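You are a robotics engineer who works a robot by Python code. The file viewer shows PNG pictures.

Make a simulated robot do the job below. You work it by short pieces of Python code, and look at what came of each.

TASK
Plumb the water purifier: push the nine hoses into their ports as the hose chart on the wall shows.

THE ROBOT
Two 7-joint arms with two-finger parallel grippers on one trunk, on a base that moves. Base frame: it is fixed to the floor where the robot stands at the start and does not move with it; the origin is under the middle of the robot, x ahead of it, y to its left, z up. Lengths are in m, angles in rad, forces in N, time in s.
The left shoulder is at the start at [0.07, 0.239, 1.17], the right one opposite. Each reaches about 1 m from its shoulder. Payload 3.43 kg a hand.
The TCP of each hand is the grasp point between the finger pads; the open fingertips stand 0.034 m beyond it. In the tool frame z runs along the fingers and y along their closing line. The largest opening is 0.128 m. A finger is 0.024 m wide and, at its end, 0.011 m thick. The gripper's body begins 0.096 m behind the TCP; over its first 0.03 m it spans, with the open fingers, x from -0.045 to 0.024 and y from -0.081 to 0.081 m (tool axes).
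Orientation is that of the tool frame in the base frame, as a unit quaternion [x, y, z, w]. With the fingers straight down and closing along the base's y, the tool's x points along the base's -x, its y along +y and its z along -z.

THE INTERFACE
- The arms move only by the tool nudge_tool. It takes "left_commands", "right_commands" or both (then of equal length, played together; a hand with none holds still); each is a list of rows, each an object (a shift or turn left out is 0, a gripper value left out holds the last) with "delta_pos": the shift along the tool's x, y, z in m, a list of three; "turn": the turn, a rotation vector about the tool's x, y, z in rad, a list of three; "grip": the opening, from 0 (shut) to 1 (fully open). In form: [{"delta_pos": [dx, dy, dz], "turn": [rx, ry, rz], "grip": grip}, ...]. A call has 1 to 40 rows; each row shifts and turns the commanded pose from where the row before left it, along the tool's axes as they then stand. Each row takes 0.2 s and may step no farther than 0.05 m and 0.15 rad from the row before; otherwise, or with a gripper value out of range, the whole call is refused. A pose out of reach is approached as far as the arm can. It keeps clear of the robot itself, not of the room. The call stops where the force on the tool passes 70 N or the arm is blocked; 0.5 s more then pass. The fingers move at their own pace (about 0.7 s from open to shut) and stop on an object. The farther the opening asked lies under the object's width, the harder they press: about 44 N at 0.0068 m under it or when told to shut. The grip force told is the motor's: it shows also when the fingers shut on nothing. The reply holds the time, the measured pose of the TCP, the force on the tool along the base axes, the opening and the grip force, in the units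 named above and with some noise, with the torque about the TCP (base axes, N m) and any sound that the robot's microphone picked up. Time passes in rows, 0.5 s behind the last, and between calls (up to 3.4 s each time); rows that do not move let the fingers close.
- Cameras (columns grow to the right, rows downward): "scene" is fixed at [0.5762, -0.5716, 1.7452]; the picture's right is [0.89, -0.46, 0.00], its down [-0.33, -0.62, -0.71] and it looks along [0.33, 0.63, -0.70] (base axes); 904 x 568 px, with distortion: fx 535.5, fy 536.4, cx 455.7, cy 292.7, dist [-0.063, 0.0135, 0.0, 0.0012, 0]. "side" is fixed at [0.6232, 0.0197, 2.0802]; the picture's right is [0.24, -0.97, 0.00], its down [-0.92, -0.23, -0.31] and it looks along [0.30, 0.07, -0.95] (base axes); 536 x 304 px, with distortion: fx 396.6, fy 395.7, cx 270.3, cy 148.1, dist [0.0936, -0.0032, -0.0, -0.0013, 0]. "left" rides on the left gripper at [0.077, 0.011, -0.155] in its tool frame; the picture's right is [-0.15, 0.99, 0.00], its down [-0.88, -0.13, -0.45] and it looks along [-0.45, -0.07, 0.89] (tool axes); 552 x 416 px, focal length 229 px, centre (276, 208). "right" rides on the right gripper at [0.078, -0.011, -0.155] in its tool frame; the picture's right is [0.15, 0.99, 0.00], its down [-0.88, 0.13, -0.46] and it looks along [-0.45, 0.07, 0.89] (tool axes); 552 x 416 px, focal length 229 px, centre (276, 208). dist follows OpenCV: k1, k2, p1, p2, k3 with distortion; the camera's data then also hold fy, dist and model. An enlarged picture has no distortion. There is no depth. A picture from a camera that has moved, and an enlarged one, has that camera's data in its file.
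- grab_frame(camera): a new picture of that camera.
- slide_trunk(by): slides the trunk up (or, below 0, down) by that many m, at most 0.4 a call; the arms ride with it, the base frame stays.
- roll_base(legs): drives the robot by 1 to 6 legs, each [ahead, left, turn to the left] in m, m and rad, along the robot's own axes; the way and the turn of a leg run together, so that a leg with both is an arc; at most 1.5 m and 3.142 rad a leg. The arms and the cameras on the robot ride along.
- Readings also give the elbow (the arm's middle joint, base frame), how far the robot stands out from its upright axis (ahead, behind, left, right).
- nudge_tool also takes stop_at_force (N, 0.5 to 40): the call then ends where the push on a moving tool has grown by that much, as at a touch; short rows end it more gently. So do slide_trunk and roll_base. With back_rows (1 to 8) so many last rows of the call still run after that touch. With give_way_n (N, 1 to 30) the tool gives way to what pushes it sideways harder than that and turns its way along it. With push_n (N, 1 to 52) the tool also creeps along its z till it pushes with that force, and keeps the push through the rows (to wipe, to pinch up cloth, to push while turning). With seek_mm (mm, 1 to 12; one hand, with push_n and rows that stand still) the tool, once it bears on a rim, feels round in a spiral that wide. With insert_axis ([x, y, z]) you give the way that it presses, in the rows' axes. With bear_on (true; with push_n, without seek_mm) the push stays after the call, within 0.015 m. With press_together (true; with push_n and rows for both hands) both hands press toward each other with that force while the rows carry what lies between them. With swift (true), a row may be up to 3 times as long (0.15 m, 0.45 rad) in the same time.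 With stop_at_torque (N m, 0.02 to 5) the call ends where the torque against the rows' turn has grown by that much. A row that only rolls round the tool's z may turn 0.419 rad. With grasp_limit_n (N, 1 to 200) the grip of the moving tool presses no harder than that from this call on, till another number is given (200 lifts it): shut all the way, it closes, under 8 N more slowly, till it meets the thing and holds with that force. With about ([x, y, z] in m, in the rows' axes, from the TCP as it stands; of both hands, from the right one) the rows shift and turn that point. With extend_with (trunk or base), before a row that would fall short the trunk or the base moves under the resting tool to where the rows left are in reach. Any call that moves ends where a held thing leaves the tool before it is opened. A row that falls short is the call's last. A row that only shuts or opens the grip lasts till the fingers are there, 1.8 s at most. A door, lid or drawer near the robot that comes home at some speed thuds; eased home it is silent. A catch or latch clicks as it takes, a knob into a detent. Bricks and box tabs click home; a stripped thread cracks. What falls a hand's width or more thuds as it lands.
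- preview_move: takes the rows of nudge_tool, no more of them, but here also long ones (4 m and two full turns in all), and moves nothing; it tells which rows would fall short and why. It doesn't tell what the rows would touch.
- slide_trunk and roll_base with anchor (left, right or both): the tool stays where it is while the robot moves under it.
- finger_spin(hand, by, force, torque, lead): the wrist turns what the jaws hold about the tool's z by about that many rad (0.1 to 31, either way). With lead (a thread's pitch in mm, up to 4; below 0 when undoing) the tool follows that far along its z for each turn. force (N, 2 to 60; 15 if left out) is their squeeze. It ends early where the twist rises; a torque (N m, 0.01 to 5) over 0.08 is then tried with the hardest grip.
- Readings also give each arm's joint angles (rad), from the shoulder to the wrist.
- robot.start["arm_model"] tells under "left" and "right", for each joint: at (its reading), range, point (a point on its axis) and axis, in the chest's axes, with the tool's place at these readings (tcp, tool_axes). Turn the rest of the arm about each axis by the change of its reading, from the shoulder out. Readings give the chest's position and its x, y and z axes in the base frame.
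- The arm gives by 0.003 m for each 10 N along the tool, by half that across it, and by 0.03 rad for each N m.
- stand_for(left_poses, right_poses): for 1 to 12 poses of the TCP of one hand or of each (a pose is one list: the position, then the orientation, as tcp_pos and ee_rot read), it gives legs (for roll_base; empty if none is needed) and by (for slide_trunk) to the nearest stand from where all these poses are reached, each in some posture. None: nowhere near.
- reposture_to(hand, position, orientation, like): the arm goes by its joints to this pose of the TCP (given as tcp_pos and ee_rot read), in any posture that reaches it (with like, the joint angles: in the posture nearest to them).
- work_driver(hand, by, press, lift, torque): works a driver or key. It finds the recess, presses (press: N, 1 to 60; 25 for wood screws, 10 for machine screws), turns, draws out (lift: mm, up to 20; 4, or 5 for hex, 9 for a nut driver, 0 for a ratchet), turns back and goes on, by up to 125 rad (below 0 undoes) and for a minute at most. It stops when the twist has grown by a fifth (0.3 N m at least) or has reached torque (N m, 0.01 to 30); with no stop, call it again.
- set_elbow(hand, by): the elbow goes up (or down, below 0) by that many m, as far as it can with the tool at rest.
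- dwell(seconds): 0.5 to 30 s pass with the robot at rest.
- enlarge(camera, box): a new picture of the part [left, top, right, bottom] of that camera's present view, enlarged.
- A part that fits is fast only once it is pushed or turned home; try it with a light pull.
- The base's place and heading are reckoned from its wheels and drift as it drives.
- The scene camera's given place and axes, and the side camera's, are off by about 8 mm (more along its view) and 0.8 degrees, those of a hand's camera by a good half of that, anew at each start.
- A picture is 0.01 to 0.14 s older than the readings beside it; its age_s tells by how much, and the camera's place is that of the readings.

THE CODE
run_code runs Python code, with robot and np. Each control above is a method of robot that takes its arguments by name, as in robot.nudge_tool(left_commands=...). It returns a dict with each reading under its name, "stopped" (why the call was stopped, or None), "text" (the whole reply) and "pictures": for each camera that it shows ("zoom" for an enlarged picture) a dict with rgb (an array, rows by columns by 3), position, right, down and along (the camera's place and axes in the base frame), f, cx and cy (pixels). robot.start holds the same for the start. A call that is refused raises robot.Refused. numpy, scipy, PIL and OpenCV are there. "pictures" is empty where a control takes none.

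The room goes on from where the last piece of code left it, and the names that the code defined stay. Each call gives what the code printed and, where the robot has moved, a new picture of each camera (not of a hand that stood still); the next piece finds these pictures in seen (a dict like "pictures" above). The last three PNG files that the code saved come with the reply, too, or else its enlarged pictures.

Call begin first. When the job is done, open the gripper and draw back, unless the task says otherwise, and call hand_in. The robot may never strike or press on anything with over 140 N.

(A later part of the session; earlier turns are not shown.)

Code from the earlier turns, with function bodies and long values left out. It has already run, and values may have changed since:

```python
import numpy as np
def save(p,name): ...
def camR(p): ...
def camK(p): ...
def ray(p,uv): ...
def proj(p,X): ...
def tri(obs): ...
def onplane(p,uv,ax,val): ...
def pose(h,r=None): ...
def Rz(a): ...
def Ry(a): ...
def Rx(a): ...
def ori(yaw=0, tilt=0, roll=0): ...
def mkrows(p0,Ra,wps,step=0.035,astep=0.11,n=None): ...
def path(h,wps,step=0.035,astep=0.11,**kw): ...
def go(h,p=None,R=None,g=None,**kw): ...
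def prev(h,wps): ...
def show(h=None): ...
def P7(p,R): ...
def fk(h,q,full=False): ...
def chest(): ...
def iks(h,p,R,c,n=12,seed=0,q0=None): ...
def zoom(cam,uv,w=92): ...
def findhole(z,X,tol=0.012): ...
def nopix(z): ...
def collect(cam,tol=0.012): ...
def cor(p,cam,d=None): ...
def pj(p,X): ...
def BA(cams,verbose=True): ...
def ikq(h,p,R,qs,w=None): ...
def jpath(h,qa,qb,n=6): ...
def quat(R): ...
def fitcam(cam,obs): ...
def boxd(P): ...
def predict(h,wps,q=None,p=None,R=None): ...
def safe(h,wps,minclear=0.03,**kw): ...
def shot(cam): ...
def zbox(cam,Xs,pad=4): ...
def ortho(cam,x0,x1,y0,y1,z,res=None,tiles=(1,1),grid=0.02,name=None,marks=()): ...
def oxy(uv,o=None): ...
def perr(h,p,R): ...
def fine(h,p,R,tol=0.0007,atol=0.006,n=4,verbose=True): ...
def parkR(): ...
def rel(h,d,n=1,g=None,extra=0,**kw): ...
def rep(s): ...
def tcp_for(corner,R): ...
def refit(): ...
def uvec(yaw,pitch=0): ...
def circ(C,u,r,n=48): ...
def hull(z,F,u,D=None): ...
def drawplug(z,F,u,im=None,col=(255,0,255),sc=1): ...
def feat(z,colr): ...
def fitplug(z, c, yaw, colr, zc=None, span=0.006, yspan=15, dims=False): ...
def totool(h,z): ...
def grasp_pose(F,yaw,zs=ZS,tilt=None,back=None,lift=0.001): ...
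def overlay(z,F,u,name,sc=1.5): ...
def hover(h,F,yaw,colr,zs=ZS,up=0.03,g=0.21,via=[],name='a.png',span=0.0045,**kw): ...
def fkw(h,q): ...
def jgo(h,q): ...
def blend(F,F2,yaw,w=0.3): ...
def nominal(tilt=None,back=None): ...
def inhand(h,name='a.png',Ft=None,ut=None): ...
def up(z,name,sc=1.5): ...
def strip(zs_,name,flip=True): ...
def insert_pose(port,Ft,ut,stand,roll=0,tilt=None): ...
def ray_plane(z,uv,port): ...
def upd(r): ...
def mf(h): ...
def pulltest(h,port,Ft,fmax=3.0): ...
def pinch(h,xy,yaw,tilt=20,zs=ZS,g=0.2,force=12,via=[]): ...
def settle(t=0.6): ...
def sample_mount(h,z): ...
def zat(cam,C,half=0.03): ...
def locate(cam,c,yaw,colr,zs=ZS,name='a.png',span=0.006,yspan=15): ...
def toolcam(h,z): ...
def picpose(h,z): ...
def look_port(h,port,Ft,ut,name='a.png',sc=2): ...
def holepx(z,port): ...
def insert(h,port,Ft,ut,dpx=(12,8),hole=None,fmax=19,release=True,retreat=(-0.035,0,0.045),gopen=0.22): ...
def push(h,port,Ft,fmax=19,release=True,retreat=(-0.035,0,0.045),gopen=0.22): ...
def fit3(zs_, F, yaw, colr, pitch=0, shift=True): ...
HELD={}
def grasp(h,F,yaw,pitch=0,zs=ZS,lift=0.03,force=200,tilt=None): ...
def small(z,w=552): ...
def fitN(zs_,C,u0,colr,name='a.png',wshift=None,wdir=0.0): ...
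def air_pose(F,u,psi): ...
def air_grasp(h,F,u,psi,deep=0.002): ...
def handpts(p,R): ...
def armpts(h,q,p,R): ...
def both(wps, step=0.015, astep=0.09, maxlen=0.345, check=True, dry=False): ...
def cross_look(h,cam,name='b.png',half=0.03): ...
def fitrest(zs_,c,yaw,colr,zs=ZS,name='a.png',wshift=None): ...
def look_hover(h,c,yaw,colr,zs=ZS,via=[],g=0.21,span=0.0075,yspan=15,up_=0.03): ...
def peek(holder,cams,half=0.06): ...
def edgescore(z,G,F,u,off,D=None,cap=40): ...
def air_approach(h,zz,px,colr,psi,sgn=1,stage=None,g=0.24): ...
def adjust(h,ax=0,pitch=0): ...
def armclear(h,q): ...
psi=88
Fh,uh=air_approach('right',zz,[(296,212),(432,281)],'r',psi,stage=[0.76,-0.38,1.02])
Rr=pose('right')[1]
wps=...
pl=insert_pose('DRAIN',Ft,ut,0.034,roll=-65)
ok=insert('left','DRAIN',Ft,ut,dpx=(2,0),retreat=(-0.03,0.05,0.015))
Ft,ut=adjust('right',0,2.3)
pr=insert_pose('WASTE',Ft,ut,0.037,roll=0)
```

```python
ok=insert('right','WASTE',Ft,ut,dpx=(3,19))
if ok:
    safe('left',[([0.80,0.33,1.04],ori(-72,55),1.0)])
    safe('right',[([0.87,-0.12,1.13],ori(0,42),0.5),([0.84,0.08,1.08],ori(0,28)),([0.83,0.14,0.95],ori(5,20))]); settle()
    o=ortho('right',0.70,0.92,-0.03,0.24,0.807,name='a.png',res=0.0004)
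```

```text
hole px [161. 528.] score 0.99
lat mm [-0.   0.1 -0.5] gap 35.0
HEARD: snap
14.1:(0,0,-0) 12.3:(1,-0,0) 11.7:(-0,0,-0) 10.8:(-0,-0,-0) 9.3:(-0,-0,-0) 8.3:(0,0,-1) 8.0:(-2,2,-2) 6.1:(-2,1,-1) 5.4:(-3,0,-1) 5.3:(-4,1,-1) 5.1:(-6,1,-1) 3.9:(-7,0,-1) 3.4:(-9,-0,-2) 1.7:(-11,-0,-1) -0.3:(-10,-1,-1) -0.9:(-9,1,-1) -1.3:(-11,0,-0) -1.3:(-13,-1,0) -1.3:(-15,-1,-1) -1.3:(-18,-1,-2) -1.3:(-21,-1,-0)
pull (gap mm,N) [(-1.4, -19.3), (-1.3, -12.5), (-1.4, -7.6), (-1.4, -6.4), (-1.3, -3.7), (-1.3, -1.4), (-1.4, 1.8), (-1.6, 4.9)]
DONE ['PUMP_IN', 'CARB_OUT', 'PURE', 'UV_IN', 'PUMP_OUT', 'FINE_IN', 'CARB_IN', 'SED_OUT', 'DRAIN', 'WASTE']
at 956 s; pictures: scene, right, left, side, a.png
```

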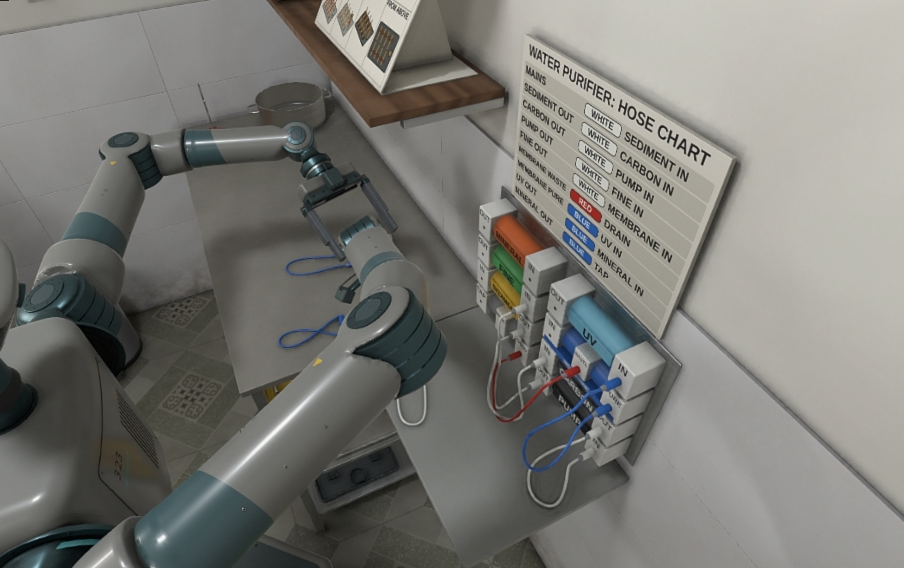

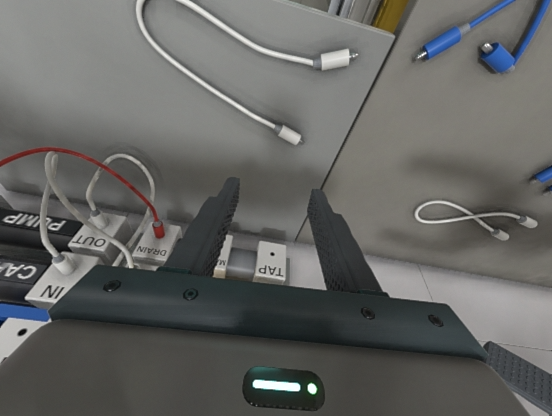

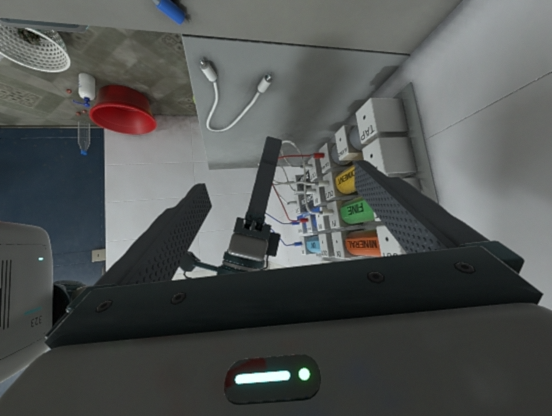

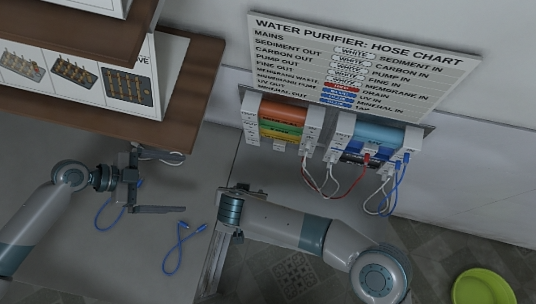

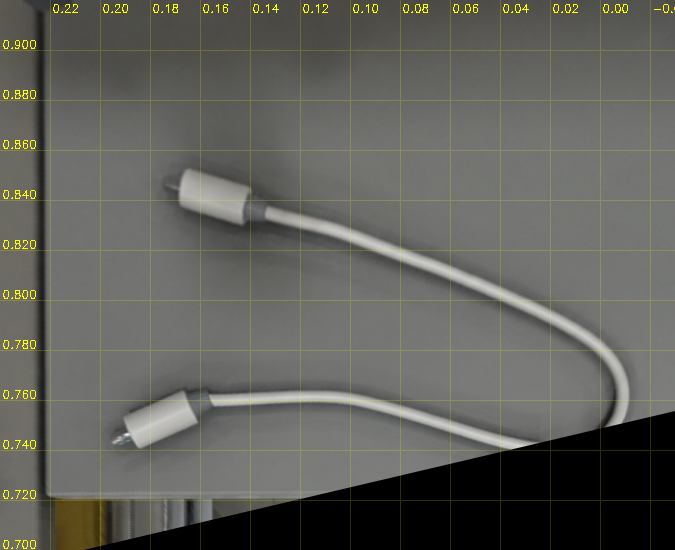

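```python
F,yw,pt=look_hover('right',(0.841,0.154),73,'w',via=[([0.81,0.14,0.95],ori(45,35),0.21)])
```

```text
first [0.8452 0.1667 0.807 ] 73.3 0.81
rest F [0.8457 0.1654 0.807 ] yaw 73.4 pitch 0.0 shifts [-0.1 -0.8  1.4 -0.2] score 0.69
at 960 s; pictures: scene, right, side, a.png
```

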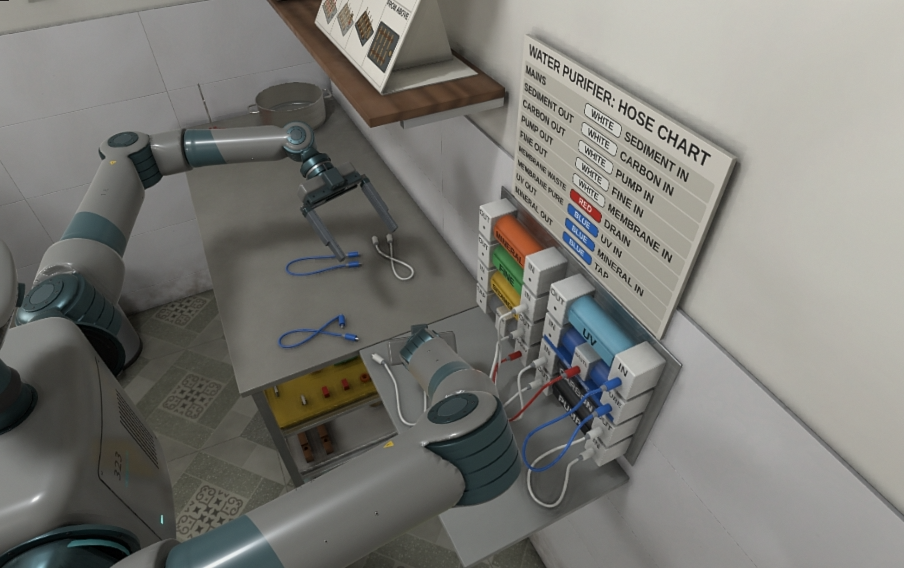

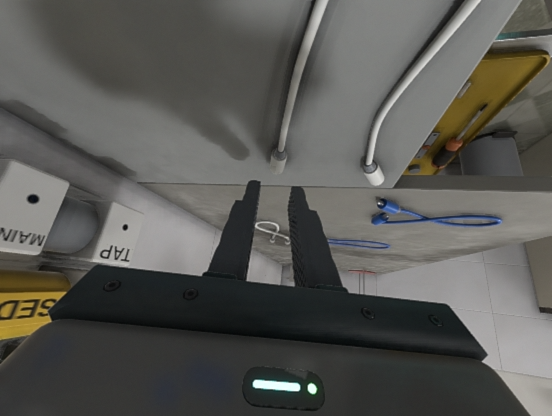

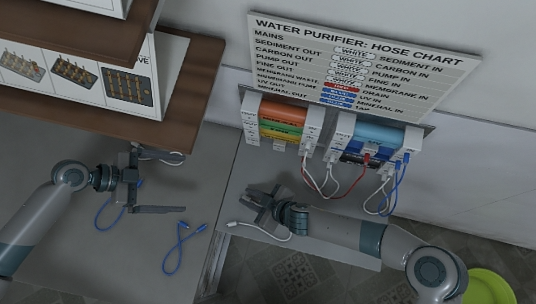

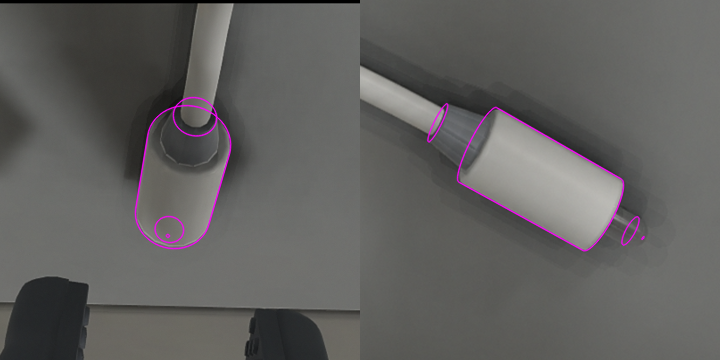

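```python
grasp('right',F,yw,0)
safe('right',[([0.84,0.13,0.97],ori(45,45)),([0.85,0.10,1.12],ori(15,45)),([0.84,0.07,1.28],ori(0,45))],step=0.012); settle(5)
zz=peek('right',['left','scene'])
```

```text
STOPPED: stopped in row 9 (right hand): the force on the tool changed by as much as was asked; the commanded pose now l
corner [0.8402 0.1458 0.8   ] err mm [-0.5 -0.5  1. ]
w 0.0125 Ft [-0.0083  0.      0.045 ] nominal [-0.0071  0.      0.0446]
at 983 s; pictures: scene, right, side, a.png, b.png
```

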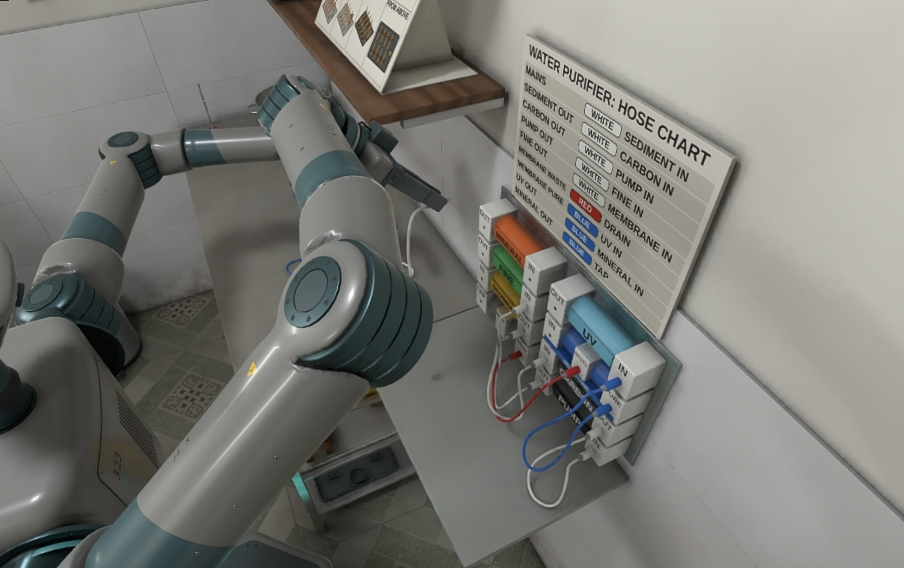

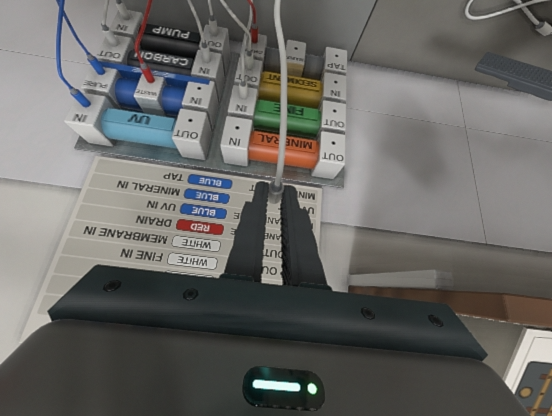

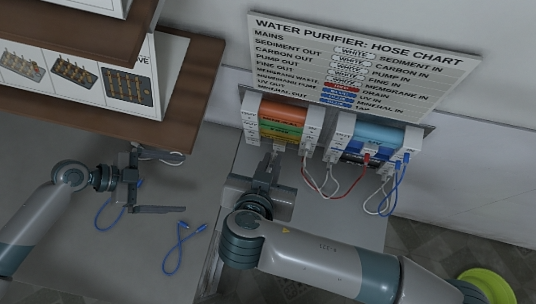

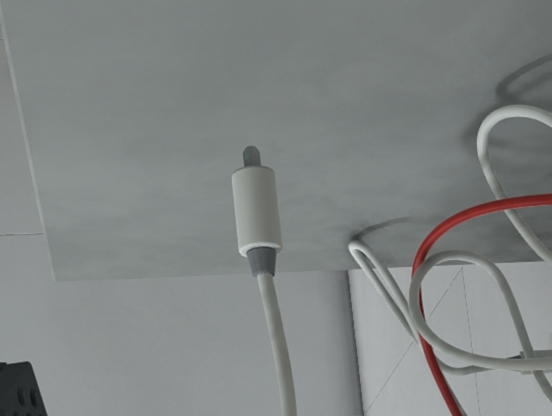

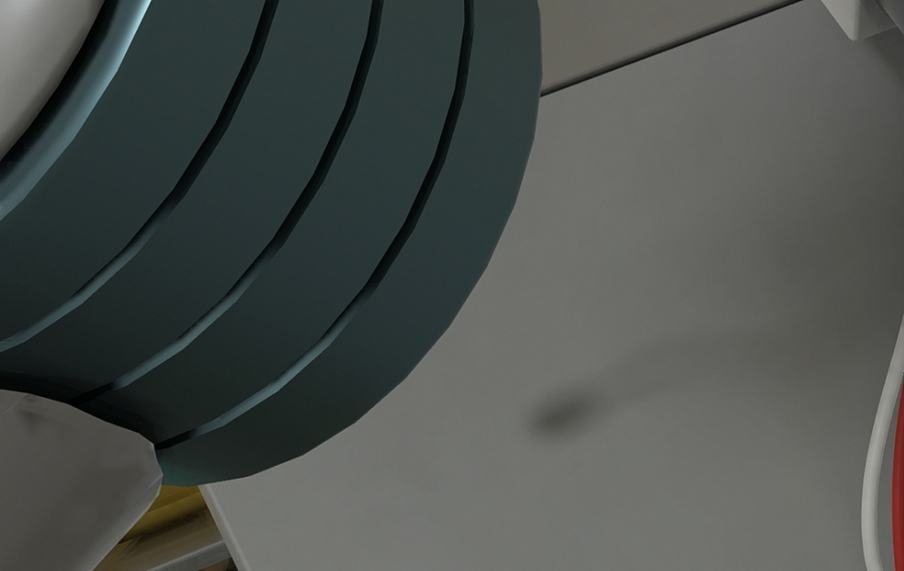

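```python
z0=zz[0]
safe('left',[([0.74,0.24,0.98],ori(-55,50),1.0),([0.72,0.17,0.95],ori(-42,50))]); settle()
G=onplane(z0,(257,209),1,0.07); print(G)
z1=zat('left',G,0.05); save(z1,'a.png')
```

```text
[0.8023 0.07   0.9047]
at 986 s; pictures: scene, left, side, a.png
```

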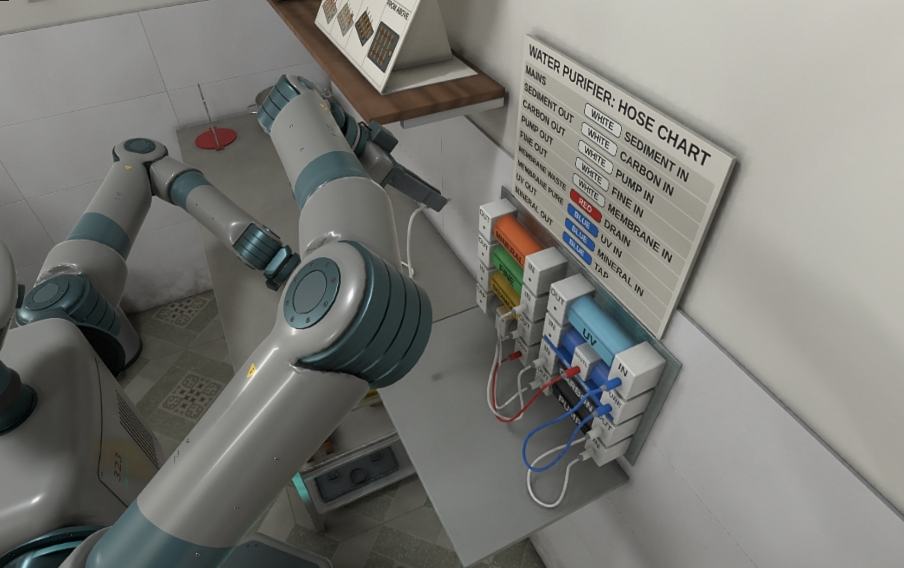

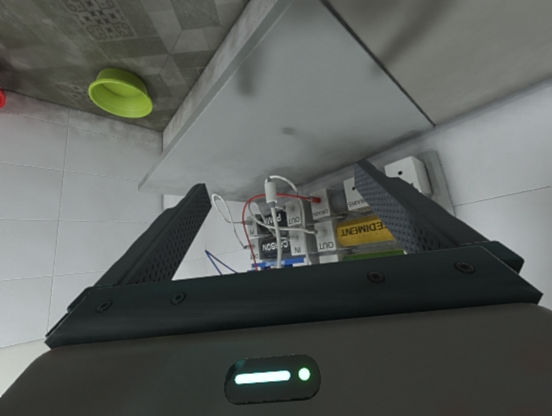

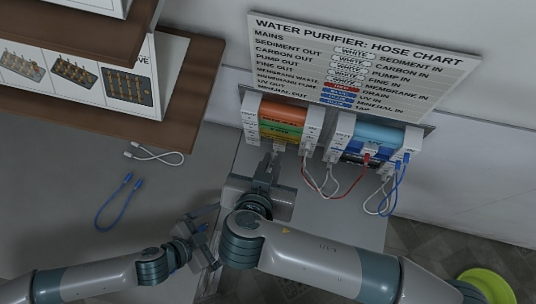

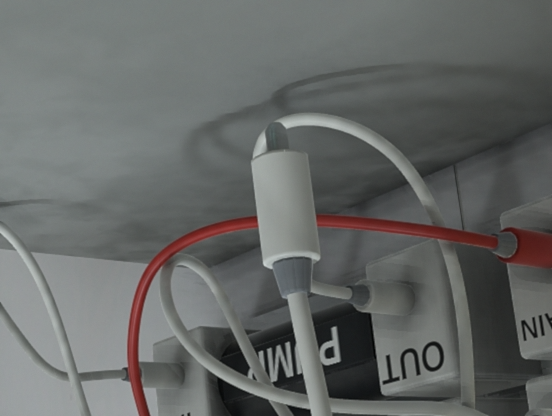

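```python
safe('left',[([0.76,0.30,0.99],ori(-80,48),0.24)])
psi=-88
Fh,uh=air_approach('left',[z1,z0],[(285,208),(257,209)],'w',psi,sgn=-1)
```

```text
tri [0.8018 0.0737 0.9057] [0.0004 0.0004]
fitN F [0.8022 0.0728 0.8929] u [ 0.001 -0.018 -1.   ] shifts [ 0.3 -0.3 -0.6  0.9] score 0.79
left p [0.8007 0.1342 0.9282] z [ 0.025  -0.7058 -0.708 ] y [-0.9994 -0.0342 -0.0012] F [-0.5, -0.3, -0.1] w 0.0303 gf 0.0 elb [0.5493, 0.5034, 1.2155] q [1.777, 0.979, -2.079, 1.82, 2.37, -0.737, 1.953]
fitN F [0.802  0.0749 0.8914] u [ 0.009 -0.043 -0.999] shifts [-0.   0.2 -0.9  1.8 -0.6 -0.3] score 0.73
at 997 s; pictures: scene, left, side, a.png
```

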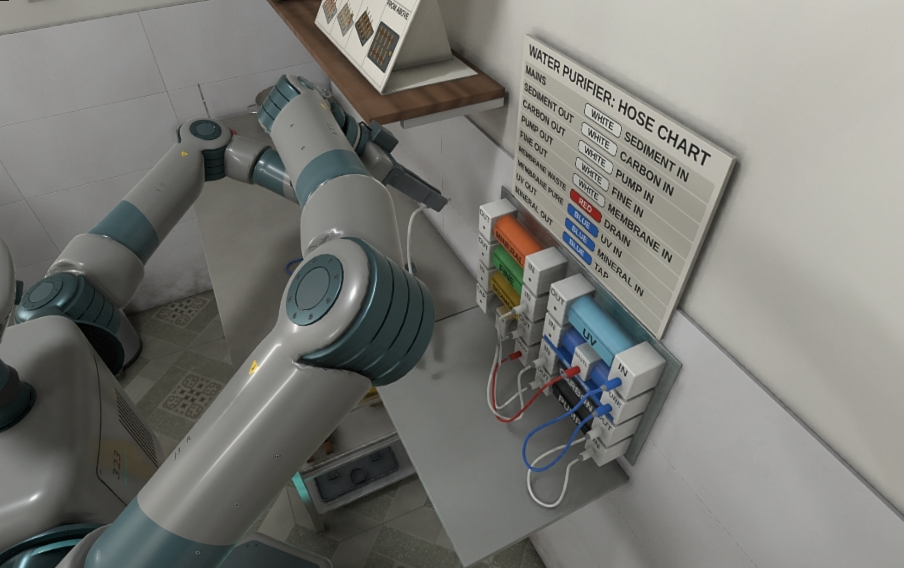

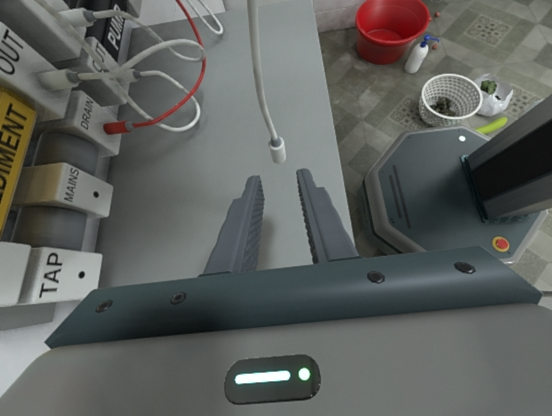

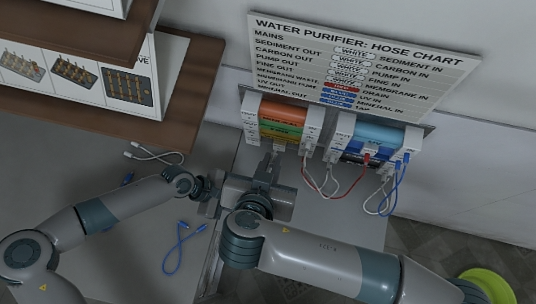

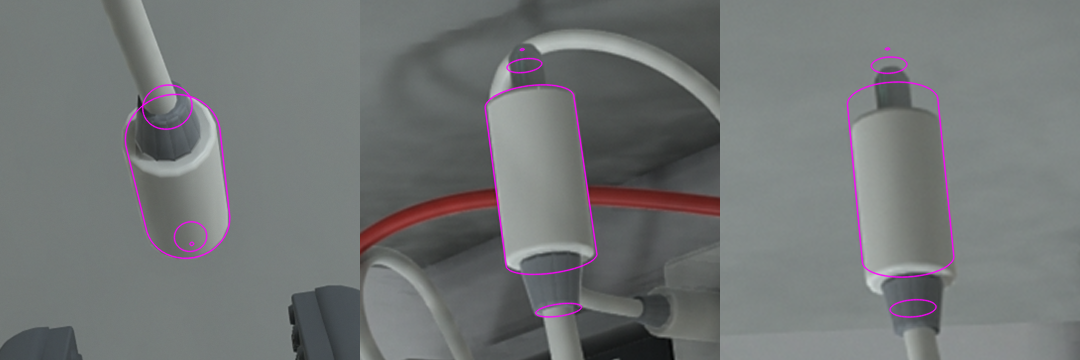

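```python
u_=np.array([0.005,-0.03,-1]); u_/=np.linalg.norm(u_)
air_grasp('left',np.array([0.802,0.0755,0.8928]),u_,psi)
Rl=pose('left')[1]
Ft,ut=HELD['right']; pr=insert_pose('MAINS',Ft,ut,0.034,roll=-15)
wps=[(([0.80,0.17,0.95],Rl),([0.84,0.06,1.17],ori(0,45))),
     (([0.82,0.30,0.97],ori(-15,45)),([0.84,0.08,1.08],ori(0,45))),
     (([0.88,0.33,0.96],ori(-30,45)),(pr[0]+[-0.04,0.01,0.04],pr[1])),(None,pr)]
both(wps,maxlen=0.36); settle(); show()
z=look_port('right','MAINS',Ft,ut); cross_look('right','left')
```

```text
err mm [ 0.3 -0.6 -0.1]
w 0.0124 40.1
room (np.float64(0.073), 'upper', 'hand', 'right') arms apart 0.089 hose span 0.267 ik 0.0 rows 49
left p [0.8804 0.3316 0.9612] z [ 0.6138 -0.3509 -0.7072] y [0.4973 0.8676 0.0011] F [0.5, 0.2, -1.3] w 0.0124 gf 39.7 elb [0.4393, 0.5641, 1.2125] q [1.95, 1.26, -2.155, 1.883, 1.518, -0.541, 0.12]
right p [0.9395 0.0966 0.9061] z [ 0.7143 -0.1714 -0.6785] y [-0.0079  0.9675 -0.2527] F [-0.3, -0.2, -1.3] w 0.0125 gf 43.9 elb [0.6931, -0.1715, 1.1935] q [1.662, -0.269, -2.011, 1.236, 0.977, -1.37, 1.588]
hole model px [149. 429.]
at 1015 s; pictures: scene, right, left, side, a.png, b.png
```

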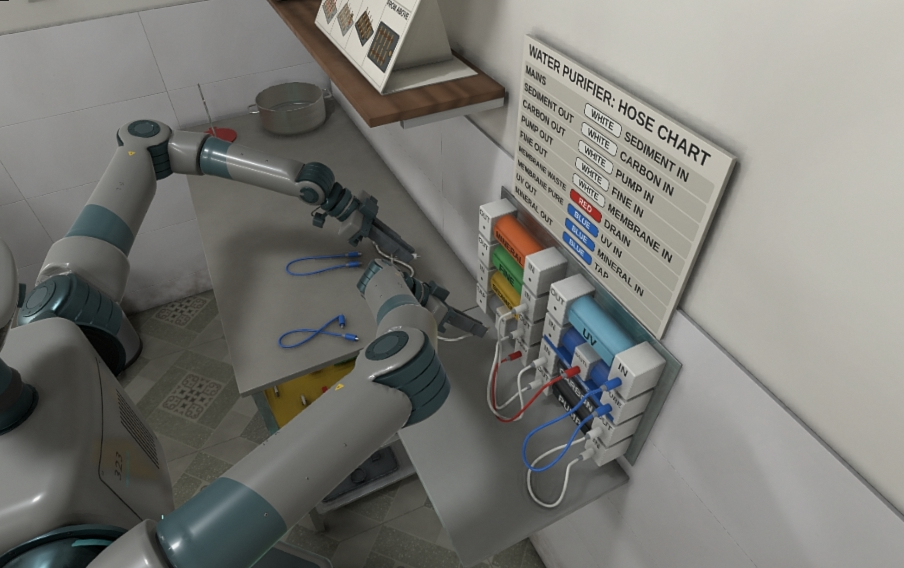

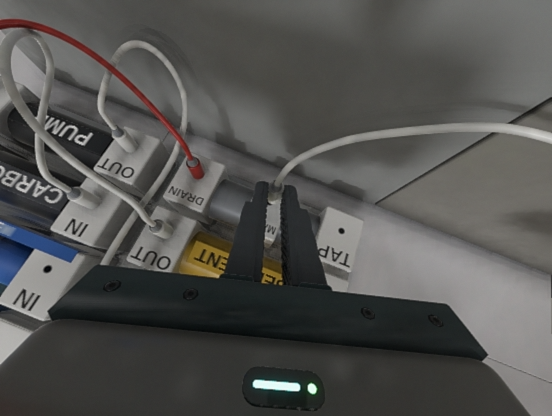

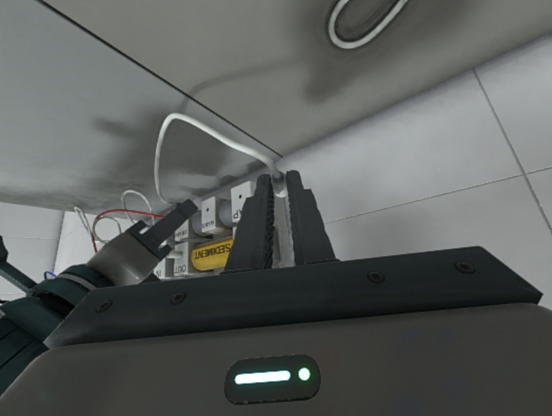

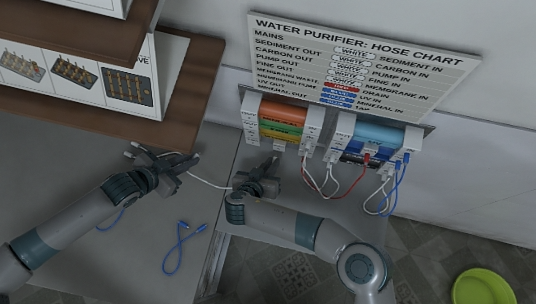

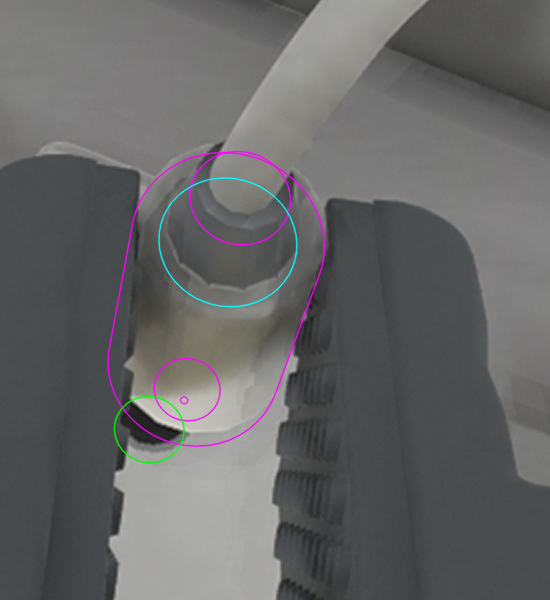

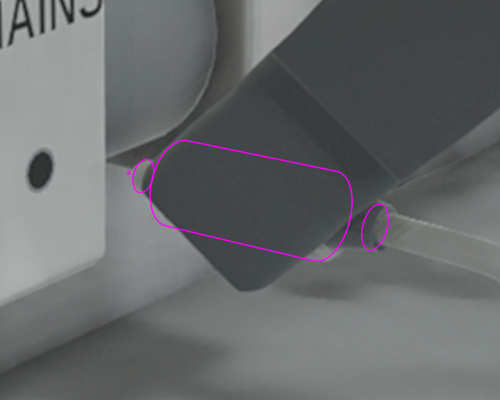

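```python
pr=insert_pose('MAINS',Ft,ut,0.036,roll=-15); go('right',*pr); settle()
z=look_port('right','MAINS',Ft,ut)
```

```text
hole model px [164. 488.]
at 1018 s; pictures: scene, right, side, a.png
```

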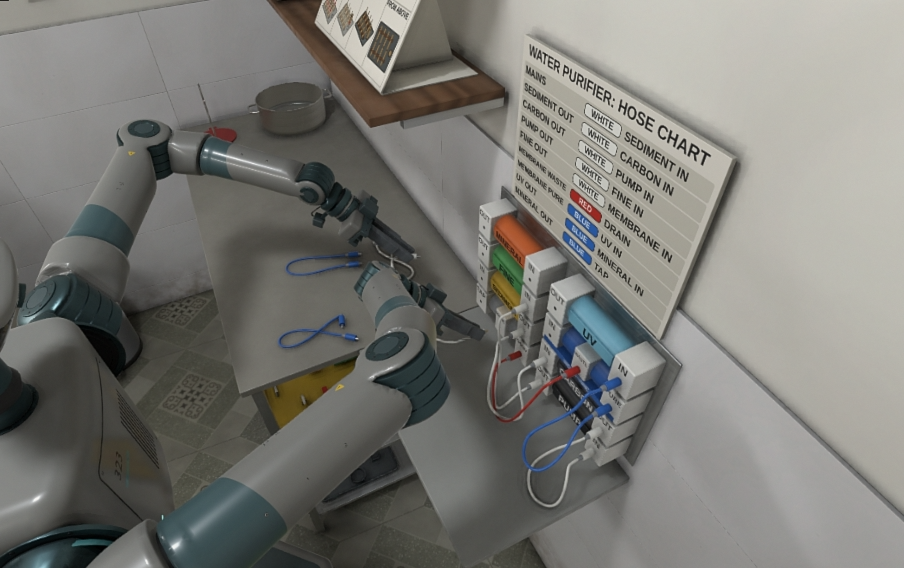

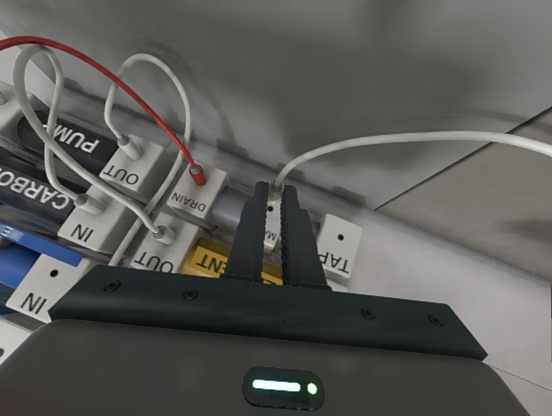

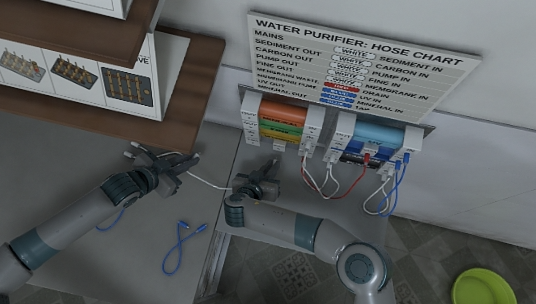

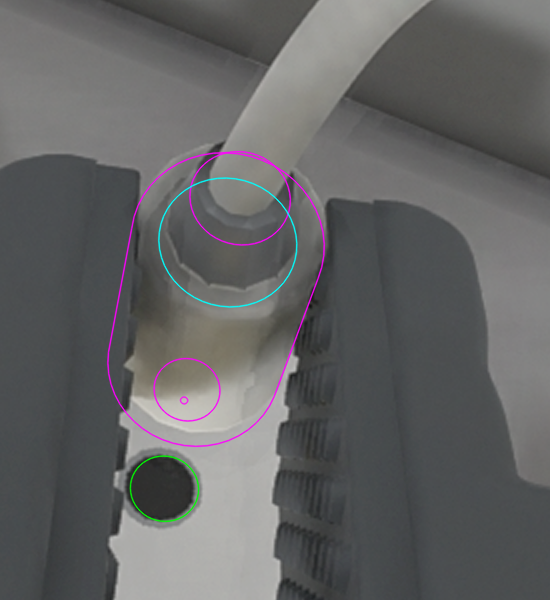

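```python
def standoff(h,port,roll=0,stand=0.036):
    Ft,ut=HELD[h]; p,R=insert_pose(port,Ft,ut,stand,roll=roll); settle()
    e,a=perr(h,p,R)
    if np.linalg.norm(e)>0.0015 or np.linalg.norm(a)>0.008: go(h,p,R); settle()
    return look_port(h,port,Ft,ut)
ok=insert('right','MAINS',Ft,ut,dpx=(3,-14),retreat=(-0.035,0.01,0.045))
if ok:
    Ft,ut=HELD['left']; pl=insert_pose('SED_IN',Ft,ut,0.036,roll=0)
    both([(None,([0.87,0.10,1.08],ori(0,45,-5))),(None,([0.86,-0.08,1.14],ori(45,45))),(([0.90,0.22,0.99],ori(0,45)),([0.87,-0.12,1.13],ori(62,45))),(pl,None)],maxlen=9,step=0.015); rel('right',[0,0,0],g=0.8,extra=2)
    standoff('left','SED_IN'); cross_look('left','right')
```

```text
hole px [161. 486.] score 0.91
lat mm [-0.   0.   0.3] gap 36.5
HEARD: snap
13.2:(0,-0,0) 11.8:(-0,0,-0) 10.0:(-1,1,-0) 8.5:(-0,0,-0) 7.9:(-0,1,0) 7.4:(-1,-1,1) 5.4:(-2,-1,1) 5.8:(-3,-1,1) 5.2:(-5,-2,2) 3.3:(-5,-1,2) 3.3:(-6,-1,2) 2.9:(-7,-2,1) 3.6:(-9,-2,0) 3.1:(-10,-0,-0) 2.6:(-11,-0,1) -0.5:(-10,-0,1) -1.0:(-9,-0,1) -1.4:(-11,-1,0) -1.4:(-14,-3,0) -1.5:(-16,-3,-0) -1.4:(-19,-3,-1)
pull (gap mm,N) [(-1.4, -14.9), (-1.4, -10.0), (-1.5, -7.0), (-1.4, -4.6), (-1.6, -1.8), (-1.6, 0.4), (-1.6, 2.1), (-1.6, 1.8), (-1.7, 3.4)]
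DONE ['PUMP_IN', 'CARB_OUT', 'PURE', 'UV_IN', 'PUMP_OUT', 'FINE_IN', 'CARB_IN', 'SED_OUT', 'DRAIN', 'WASTE', 'MAINS']
room (np.float64(0.093), 'upper', 'hand', 'right') arms apart 0.107 hose span 0.446 ik 0.0 rows 36
hole model px [327. 414.]
at 1058 s; pictures: scene, right, left, side, a.png, b.png
```

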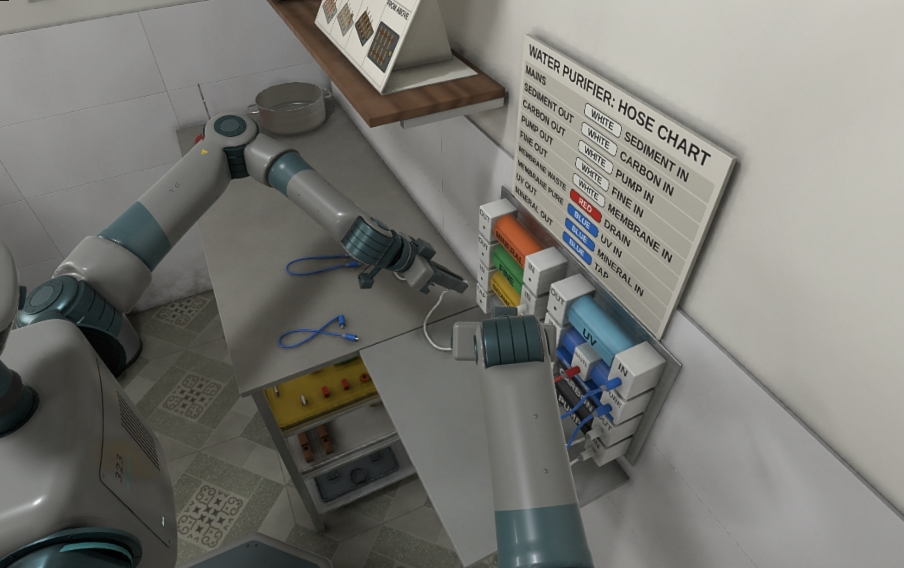

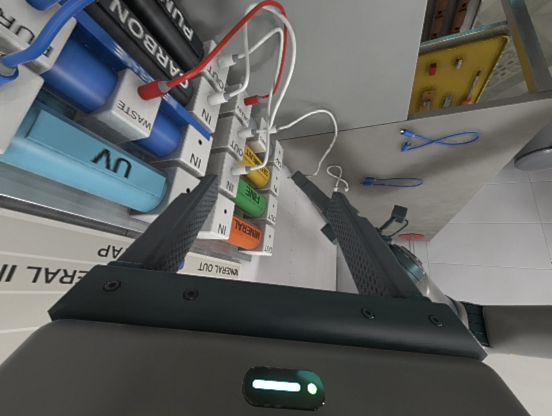

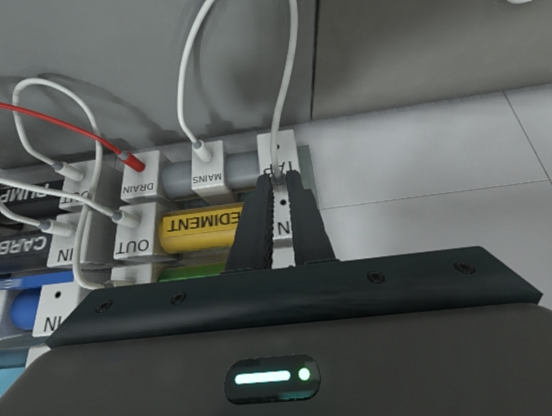

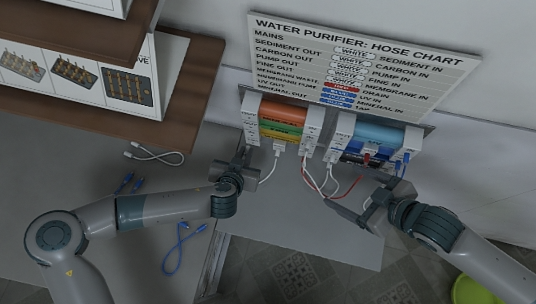

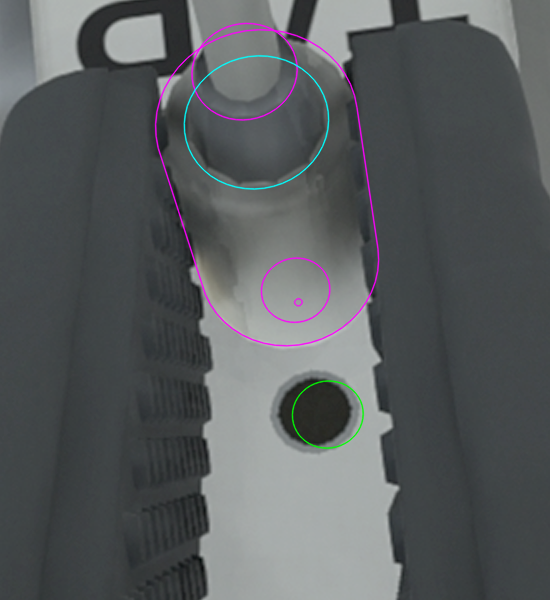

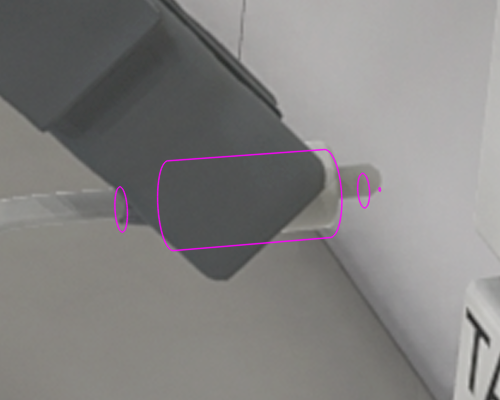

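```python
ok=insert('left','SED_IN',Ft,ut,dpx=(-2,2))
if ok:
    safe('right',[([0.80,-0.25,1.17],ori(70,48),0.5),([0.78,-0.42,1.12],ori(78,52),0.8),([0.77,-0.42,1.02],ori(80,55))])
    safe('left',[([0.89,0.28,1.02],ori(0,42),0.5),([0.88,0.55,0.95],ori(0,25))]); settle(); show('left')
    o=ortho('left',0.84,0.98,0.44,0.62,0.807,name='a.png',res=0.0003)
    p,R=grasp_pose(np.array([0.892,0.585,0.807]),80,0.800)
    wps=[([0.88,0.55,0.95],ori(45,35)),(p+[0,0,0.08],R),(p,R)]
    print(prev('left',wps)); print(predict('left',wps))
```

```text
hole px [314. 410.] score 0.93
lat mm [ 0.  -0.6 -0.3] gap 35.7
HEARD: snap
12.3:(0,0,-0) 10.9:(0,-0,-0) 10.3:(-0,-0,-0) 9.4:(-1,-2,-1) 8.8:(-2,-1,-0) 7.9:(-2,-2,-0) 6.7:(-4,-1,0) 6.3:(-6,-1,1) 5.8:(-8,0,1) 5.2:(-9,0,1) 4.9:(-10,1,0) 1.9:(-10,0,1) 2.2:(-9,-0,1) 0.2:(-10,-0,1) 0.1:(-13,-0,1) 0.1:(-17,-1,1) 0.1:(-17,-0,2) 0.1:(-19,0,1)
pull (gap mm,N) [(0.1, -17.4), (0.1, -13.0), (0.1, -8.1), (0.1, -3.8), (0.1, -0.2), (0.2, 2.4), (0.2, 2.8), (0.2, 5.1)]
DONE ['PUMP_IN', 'CARB_OUT', 'PURE', 'UV_IN', 'PUMP_OUT', 'FINE_IN', 'CARB_IN', 'SED_OUT', 'DRAIN', 'WASTE', 'MAINS', 'SED_IN']
left p [0.8778 0.5545 0.9503] z [ 0.4237  0.002  -0.9058] y [-0.0004  1.      0.002 ] F [-0.3, 0.2, -1.5] w 0.0635 gf 0.1 elb [0.4397, 0.5682, 1.2078] q [1.929, 1.265, -2.068, 1.433, 1.628, -0.995, 0.157]
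every row is in reach
(array([ 1.6144,  0.8986, -2.142 ,  1.3845,  0.9436, -1.3786,  2.1202]), (np.float64(0.085), 'bracket', 'hand'), np.float64(0.0))
at 1092 s; pictures: scene, right, left, side, a.png
```

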